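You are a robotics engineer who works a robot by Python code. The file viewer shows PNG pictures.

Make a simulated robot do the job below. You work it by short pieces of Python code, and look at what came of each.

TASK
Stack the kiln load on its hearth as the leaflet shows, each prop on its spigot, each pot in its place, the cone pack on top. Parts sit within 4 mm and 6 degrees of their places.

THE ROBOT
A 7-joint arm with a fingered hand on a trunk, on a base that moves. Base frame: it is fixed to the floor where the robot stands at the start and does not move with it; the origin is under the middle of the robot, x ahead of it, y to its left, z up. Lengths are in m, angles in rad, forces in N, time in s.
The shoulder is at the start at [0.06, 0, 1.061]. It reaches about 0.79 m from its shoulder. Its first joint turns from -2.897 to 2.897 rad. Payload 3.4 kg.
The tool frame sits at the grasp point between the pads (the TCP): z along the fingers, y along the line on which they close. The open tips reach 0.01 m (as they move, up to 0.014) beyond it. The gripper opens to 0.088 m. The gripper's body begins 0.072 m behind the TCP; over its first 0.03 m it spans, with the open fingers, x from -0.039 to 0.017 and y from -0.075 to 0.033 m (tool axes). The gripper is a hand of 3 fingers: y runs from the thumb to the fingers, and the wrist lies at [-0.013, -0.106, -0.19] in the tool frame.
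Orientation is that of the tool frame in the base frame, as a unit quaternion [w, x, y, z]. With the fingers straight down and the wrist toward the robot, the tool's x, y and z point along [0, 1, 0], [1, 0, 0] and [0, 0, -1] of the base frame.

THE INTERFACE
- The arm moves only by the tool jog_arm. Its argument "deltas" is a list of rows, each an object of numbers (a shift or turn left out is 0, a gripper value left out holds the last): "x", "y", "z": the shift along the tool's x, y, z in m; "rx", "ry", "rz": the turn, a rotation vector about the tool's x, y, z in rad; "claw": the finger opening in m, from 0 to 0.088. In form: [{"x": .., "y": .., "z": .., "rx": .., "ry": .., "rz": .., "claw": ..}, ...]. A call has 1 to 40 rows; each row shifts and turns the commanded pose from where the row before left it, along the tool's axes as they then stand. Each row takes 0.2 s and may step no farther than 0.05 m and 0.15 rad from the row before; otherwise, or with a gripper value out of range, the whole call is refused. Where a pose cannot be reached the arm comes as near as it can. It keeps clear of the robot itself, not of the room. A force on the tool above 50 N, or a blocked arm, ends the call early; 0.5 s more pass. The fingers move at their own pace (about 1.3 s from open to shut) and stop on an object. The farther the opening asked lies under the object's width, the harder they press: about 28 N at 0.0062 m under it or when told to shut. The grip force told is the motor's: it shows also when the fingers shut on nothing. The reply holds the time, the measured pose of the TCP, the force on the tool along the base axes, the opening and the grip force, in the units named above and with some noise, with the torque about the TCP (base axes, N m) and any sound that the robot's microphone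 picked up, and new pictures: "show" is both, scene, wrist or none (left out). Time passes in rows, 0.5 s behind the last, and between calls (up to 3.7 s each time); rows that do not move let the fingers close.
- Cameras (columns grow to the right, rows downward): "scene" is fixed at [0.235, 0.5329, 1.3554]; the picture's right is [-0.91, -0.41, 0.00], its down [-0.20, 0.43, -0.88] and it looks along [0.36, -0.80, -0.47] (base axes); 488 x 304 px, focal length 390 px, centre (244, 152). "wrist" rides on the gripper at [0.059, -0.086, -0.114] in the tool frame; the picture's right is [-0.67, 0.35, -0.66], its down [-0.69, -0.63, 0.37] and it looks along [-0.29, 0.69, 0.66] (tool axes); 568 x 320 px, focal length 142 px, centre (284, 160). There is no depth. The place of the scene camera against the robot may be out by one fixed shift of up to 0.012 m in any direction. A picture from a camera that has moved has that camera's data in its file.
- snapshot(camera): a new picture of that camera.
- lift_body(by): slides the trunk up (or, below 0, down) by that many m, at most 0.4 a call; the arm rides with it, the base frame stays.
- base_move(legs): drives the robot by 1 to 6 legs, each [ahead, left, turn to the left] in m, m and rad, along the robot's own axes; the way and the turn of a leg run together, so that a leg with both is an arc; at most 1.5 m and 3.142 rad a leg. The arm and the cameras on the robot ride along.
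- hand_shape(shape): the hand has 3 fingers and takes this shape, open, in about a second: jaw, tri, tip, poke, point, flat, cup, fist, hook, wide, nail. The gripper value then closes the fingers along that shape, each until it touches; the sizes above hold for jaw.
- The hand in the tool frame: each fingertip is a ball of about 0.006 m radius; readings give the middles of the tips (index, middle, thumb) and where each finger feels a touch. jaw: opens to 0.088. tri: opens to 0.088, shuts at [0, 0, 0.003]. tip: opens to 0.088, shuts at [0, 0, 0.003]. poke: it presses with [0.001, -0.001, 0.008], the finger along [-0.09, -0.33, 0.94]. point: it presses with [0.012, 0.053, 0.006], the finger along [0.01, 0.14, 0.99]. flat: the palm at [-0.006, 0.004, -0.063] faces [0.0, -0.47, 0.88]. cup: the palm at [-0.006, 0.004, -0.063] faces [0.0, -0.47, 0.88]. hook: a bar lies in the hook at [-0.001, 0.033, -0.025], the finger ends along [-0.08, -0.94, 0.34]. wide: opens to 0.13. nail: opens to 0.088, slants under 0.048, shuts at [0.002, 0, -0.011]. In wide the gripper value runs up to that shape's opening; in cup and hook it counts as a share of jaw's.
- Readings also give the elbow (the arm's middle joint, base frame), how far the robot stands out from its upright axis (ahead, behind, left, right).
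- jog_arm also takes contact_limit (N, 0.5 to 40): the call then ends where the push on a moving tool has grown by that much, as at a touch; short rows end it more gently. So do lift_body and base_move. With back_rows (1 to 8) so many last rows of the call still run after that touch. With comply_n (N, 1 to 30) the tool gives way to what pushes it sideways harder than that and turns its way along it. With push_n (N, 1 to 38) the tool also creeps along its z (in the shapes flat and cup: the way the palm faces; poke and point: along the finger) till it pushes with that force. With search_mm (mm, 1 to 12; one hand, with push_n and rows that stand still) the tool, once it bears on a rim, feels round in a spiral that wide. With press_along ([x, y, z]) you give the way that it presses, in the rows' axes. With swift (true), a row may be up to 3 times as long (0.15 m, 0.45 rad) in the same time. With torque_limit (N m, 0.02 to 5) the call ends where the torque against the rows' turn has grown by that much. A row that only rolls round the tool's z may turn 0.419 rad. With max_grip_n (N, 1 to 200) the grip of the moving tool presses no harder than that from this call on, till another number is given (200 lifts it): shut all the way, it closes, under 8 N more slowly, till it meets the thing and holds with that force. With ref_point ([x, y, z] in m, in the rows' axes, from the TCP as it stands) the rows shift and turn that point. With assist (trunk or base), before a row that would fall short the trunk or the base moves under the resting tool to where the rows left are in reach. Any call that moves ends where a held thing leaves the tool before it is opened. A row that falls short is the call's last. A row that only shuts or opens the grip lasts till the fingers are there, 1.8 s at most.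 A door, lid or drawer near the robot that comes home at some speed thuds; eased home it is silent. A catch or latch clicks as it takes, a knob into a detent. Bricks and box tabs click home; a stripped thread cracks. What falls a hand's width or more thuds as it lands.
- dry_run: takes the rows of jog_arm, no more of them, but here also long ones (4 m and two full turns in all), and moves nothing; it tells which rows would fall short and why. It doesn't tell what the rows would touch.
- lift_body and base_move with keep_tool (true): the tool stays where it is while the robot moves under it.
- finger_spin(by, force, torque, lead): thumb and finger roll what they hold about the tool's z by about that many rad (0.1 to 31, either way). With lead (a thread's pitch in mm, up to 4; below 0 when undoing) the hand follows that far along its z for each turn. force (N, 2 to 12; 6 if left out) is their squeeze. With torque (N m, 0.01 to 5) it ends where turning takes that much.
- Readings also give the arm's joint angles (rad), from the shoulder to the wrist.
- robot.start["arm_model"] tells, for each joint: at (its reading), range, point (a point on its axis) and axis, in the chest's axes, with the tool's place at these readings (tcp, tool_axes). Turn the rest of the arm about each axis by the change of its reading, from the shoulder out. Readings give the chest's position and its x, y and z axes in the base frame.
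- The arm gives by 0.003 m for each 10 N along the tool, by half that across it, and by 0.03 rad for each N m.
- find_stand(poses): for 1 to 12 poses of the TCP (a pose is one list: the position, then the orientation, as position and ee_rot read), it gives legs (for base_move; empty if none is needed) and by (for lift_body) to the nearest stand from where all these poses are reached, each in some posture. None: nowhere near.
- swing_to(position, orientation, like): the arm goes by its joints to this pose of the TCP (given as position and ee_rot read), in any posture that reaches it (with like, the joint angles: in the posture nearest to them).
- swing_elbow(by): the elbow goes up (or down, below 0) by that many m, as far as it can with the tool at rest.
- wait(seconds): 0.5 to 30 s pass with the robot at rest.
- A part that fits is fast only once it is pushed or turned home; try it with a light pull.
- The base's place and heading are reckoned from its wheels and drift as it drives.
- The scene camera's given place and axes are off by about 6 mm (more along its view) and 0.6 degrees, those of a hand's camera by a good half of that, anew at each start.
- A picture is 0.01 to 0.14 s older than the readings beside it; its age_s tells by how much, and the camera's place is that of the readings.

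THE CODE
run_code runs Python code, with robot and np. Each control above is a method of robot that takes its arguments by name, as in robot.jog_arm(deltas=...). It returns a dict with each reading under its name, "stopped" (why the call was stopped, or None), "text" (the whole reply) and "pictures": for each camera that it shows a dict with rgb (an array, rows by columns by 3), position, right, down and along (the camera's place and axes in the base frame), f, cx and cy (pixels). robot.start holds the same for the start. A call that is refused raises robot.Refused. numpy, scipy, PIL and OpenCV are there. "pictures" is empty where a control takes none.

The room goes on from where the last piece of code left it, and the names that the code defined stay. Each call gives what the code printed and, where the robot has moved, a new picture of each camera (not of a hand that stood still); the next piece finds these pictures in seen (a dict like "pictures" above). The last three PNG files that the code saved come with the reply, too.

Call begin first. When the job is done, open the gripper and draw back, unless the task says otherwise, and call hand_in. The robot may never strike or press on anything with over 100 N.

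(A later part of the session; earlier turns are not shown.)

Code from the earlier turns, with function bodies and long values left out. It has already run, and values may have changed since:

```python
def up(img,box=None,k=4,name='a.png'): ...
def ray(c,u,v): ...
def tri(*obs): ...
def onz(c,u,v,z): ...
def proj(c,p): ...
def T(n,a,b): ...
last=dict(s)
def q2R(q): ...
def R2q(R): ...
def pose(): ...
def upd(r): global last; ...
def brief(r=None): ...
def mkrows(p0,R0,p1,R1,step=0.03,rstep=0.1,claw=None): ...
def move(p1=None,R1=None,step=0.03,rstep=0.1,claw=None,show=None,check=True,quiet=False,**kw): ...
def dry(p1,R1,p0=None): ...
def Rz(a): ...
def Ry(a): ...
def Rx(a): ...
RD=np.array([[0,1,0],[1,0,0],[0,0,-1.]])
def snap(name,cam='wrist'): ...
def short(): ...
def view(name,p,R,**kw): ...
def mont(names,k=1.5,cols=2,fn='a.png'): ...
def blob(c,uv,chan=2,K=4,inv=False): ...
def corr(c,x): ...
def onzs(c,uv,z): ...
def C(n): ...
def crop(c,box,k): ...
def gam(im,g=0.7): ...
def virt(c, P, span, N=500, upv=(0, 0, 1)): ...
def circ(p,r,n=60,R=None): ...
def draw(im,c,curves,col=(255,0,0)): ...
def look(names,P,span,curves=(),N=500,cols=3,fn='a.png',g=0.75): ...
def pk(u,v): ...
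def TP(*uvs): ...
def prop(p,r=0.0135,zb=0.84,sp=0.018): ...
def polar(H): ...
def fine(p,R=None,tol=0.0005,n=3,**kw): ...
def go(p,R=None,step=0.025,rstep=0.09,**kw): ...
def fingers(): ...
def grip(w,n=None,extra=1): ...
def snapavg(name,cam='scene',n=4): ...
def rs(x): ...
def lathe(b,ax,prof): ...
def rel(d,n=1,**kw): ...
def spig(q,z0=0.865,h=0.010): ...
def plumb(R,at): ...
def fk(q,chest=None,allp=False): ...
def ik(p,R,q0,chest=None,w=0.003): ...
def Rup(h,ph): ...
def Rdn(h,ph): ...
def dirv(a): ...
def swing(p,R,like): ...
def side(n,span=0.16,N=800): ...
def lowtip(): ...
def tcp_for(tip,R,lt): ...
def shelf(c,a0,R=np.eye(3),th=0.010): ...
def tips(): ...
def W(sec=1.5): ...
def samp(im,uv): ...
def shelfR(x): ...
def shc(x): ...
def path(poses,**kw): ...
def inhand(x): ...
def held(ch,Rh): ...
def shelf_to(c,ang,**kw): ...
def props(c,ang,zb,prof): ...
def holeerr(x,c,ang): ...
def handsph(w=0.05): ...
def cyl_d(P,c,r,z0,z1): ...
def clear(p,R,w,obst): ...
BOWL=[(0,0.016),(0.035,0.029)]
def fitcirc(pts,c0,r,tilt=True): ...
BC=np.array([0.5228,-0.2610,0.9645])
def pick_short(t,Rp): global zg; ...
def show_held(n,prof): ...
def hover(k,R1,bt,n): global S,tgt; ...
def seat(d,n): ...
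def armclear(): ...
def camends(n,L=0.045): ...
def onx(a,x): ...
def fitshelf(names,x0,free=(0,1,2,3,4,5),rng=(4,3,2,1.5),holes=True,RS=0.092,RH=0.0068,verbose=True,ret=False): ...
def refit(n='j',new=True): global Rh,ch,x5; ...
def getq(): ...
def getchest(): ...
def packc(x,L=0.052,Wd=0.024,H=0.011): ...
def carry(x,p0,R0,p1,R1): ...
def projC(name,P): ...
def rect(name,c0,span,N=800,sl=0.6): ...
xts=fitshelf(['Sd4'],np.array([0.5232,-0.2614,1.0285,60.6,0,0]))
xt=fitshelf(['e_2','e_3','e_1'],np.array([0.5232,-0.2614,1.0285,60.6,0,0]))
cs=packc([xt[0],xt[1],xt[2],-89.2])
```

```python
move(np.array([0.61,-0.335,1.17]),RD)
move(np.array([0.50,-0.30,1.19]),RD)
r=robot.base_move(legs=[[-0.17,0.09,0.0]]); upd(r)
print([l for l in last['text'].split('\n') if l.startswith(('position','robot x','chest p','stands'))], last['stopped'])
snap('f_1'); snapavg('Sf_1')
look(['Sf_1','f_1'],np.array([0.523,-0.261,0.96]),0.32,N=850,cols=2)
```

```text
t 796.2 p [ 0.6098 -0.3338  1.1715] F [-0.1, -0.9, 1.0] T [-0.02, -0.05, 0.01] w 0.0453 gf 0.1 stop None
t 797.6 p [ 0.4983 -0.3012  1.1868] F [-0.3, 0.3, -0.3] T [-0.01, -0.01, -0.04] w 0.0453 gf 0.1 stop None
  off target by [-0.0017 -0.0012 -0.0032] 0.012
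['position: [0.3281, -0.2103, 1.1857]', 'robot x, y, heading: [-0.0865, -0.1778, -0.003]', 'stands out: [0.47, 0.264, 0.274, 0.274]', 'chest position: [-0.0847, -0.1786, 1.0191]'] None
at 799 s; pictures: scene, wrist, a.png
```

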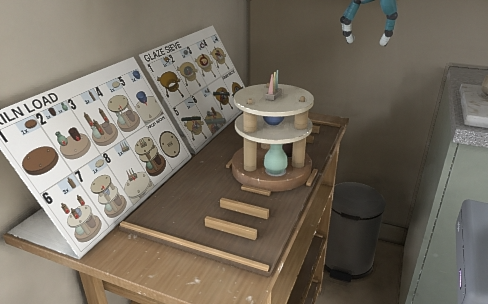

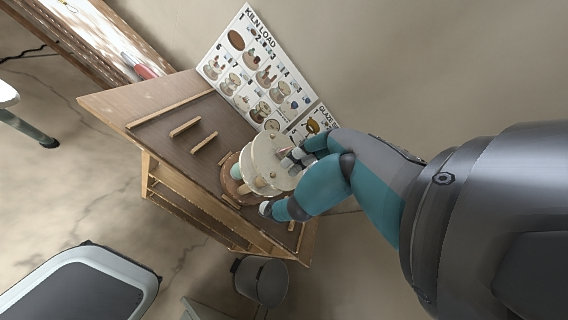

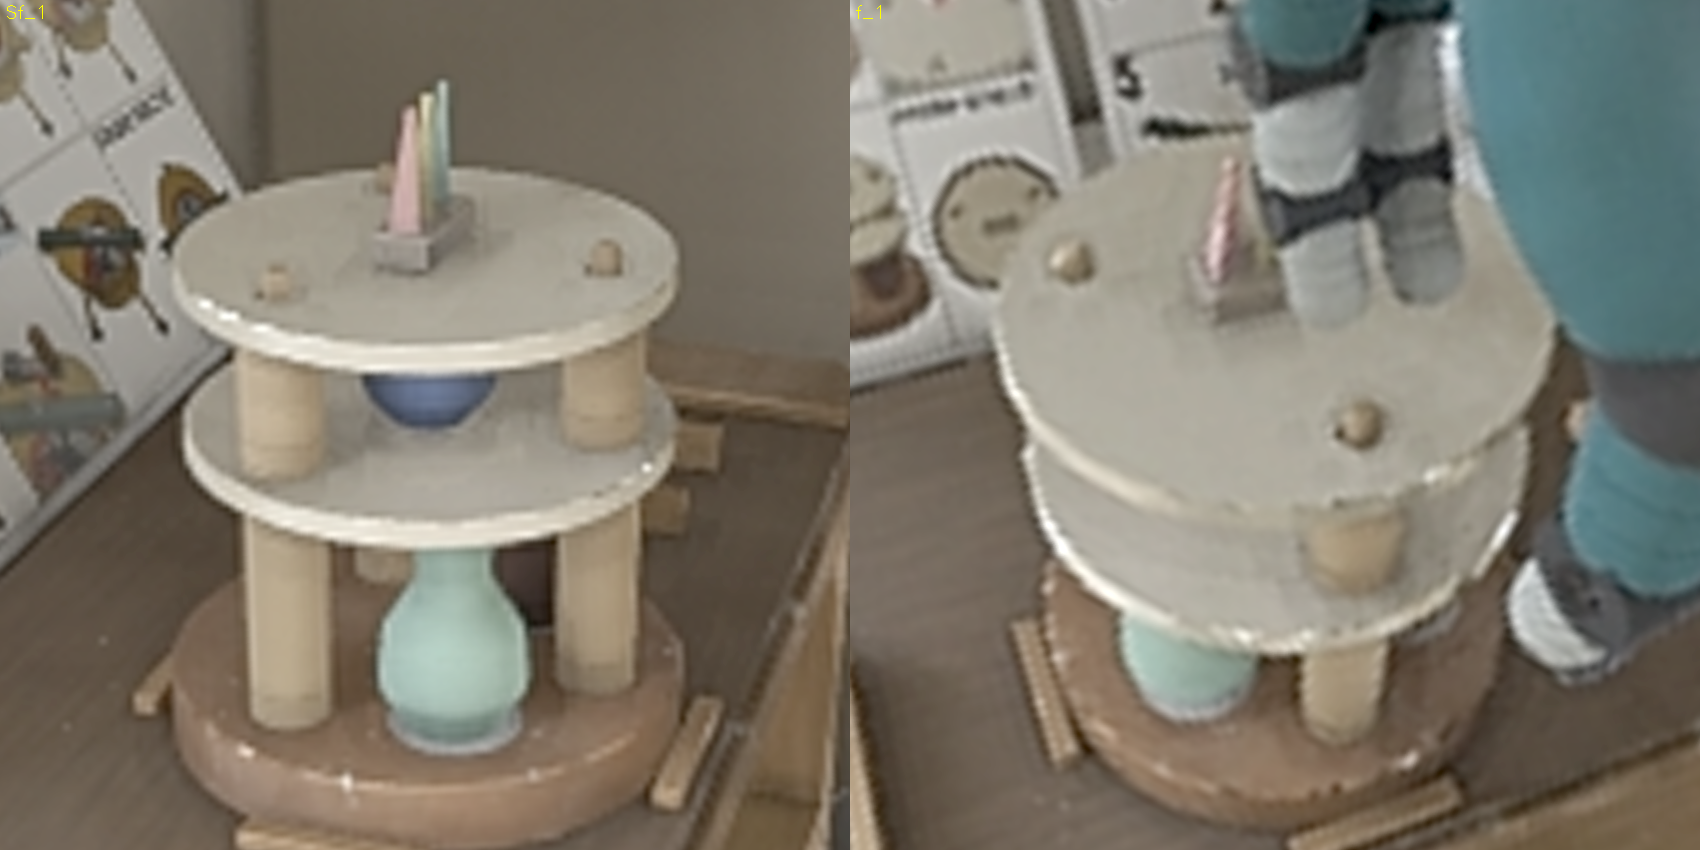

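```python
view('f_2',np.array([0.33,-0.30,1.05]),RD)
view('f_3',np.array([0.33,-0.33,0.91]),RD)
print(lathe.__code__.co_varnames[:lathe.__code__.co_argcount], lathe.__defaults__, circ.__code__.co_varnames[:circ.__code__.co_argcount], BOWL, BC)
try:
    cs=list(lathe(np.array([0.5232,-0.2610,0.9645]),BOWL))
except Exception as e:
    print(e); cs=[]
look(['f_3','Sf_1'],np.array([0.523,-0.261,0.96]),0.27,cs,N=850,cols=2)
```

```text
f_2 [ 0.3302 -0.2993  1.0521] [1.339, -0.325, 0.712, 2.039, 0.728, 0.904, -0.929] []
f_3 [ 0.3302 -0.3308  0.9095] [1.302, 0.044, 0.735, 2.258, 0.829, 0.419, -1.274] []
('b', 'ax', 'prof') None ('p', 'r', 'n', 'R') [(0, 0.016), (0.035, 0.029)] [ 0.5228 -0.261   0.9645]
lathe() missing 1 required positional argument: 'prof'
at 804 s; pictures: scene, wrist, a.png
```

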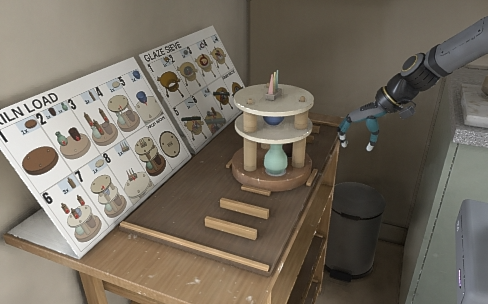

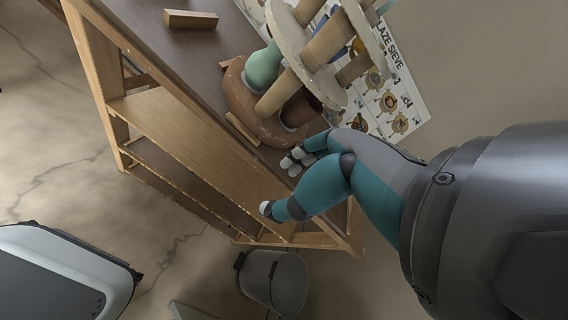

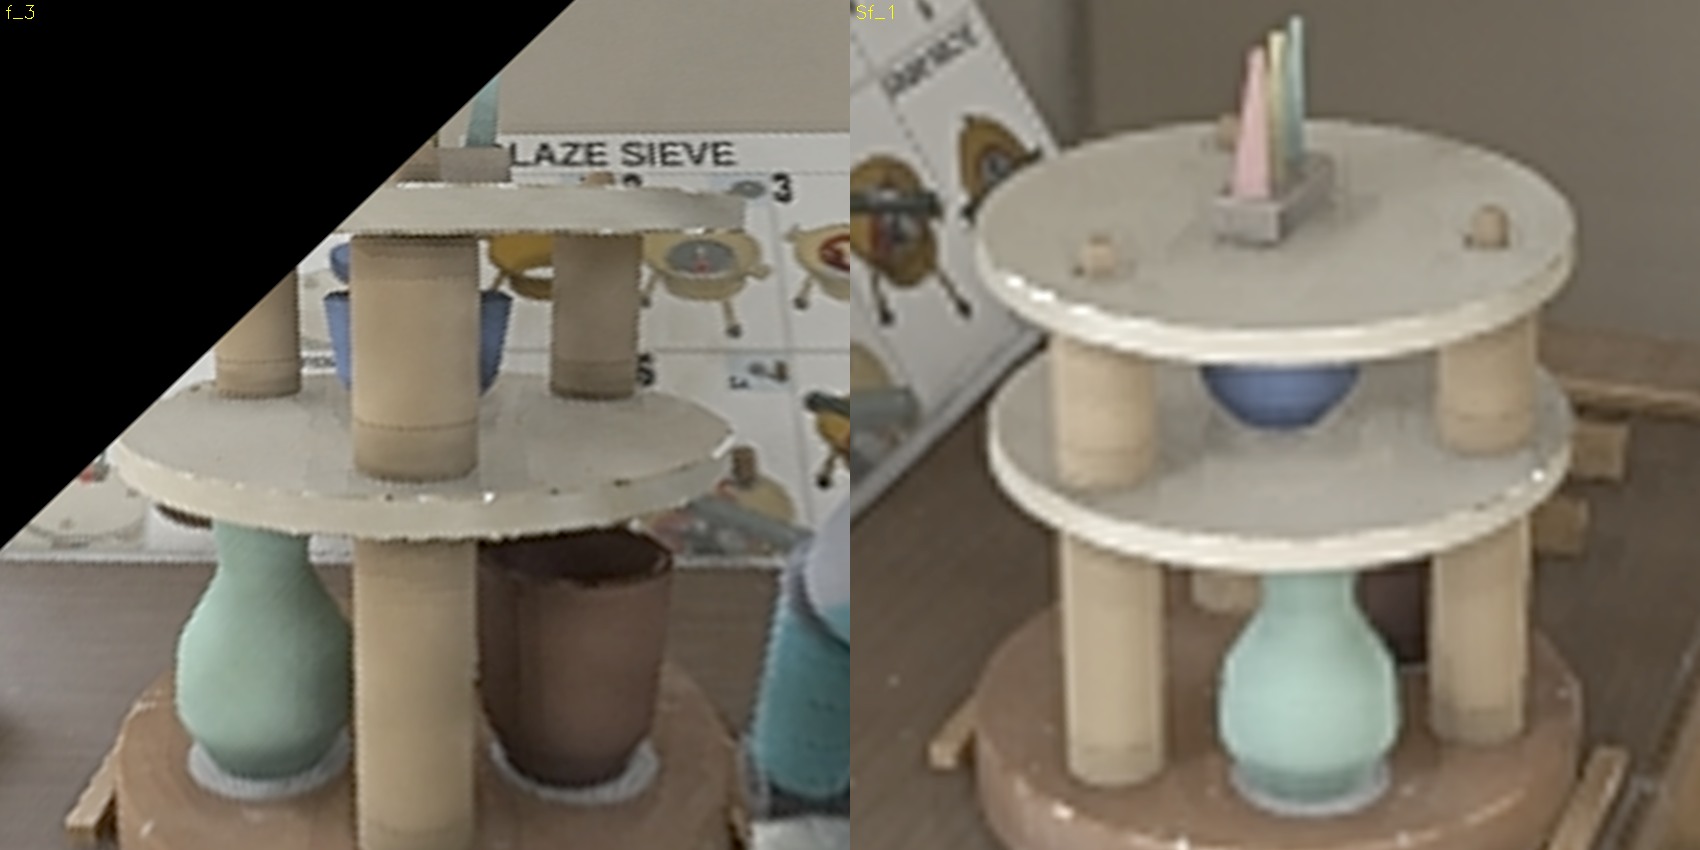

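```python
move(np.array([0.28,-0.25,1.10]),RD)
grip(0.088,None,2)
W(1)
print(pose()[0])
```

```text
t 806.2 p [ 0.2786 -0.2511  1.1009] F [-0.6, -0.3, 0.2] T [-0.02, 0.04, 0.02] w 0.0453 gf 0.1 stop None
t 807.7 p [ 0.2788 -0.2511  1.1006] F [-1.2, -0.5, -0.1] T [0.02, -0.01, 0.02] w 0.0868 gf 0.1 stop None
['fingertips: [[0.0057, 0.0476, 0.0031], [-0.0104, 0.0504, 0.0029], [0.0004, -0.0505, 0.0001]]']
meanF [0.05, -0.05, -0.05] T [-0.01, -0.02, 0.02] p [0.2788, -0.2511, 1.1006] w 0.0868 gf 0.0
[ 0.2788 -0.2511  1.1006]
at 809 s; pictures: scene, wrist
```

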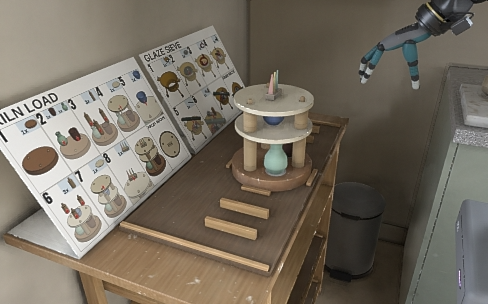

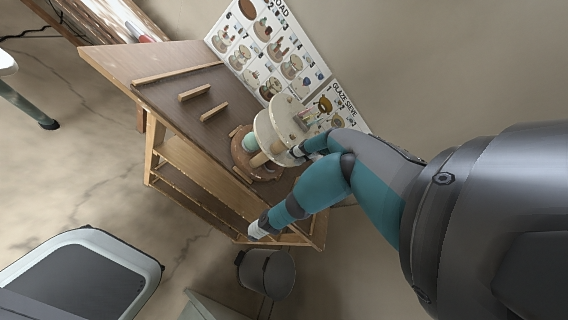

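Request:
hand_in()

```text
Handed in.
```

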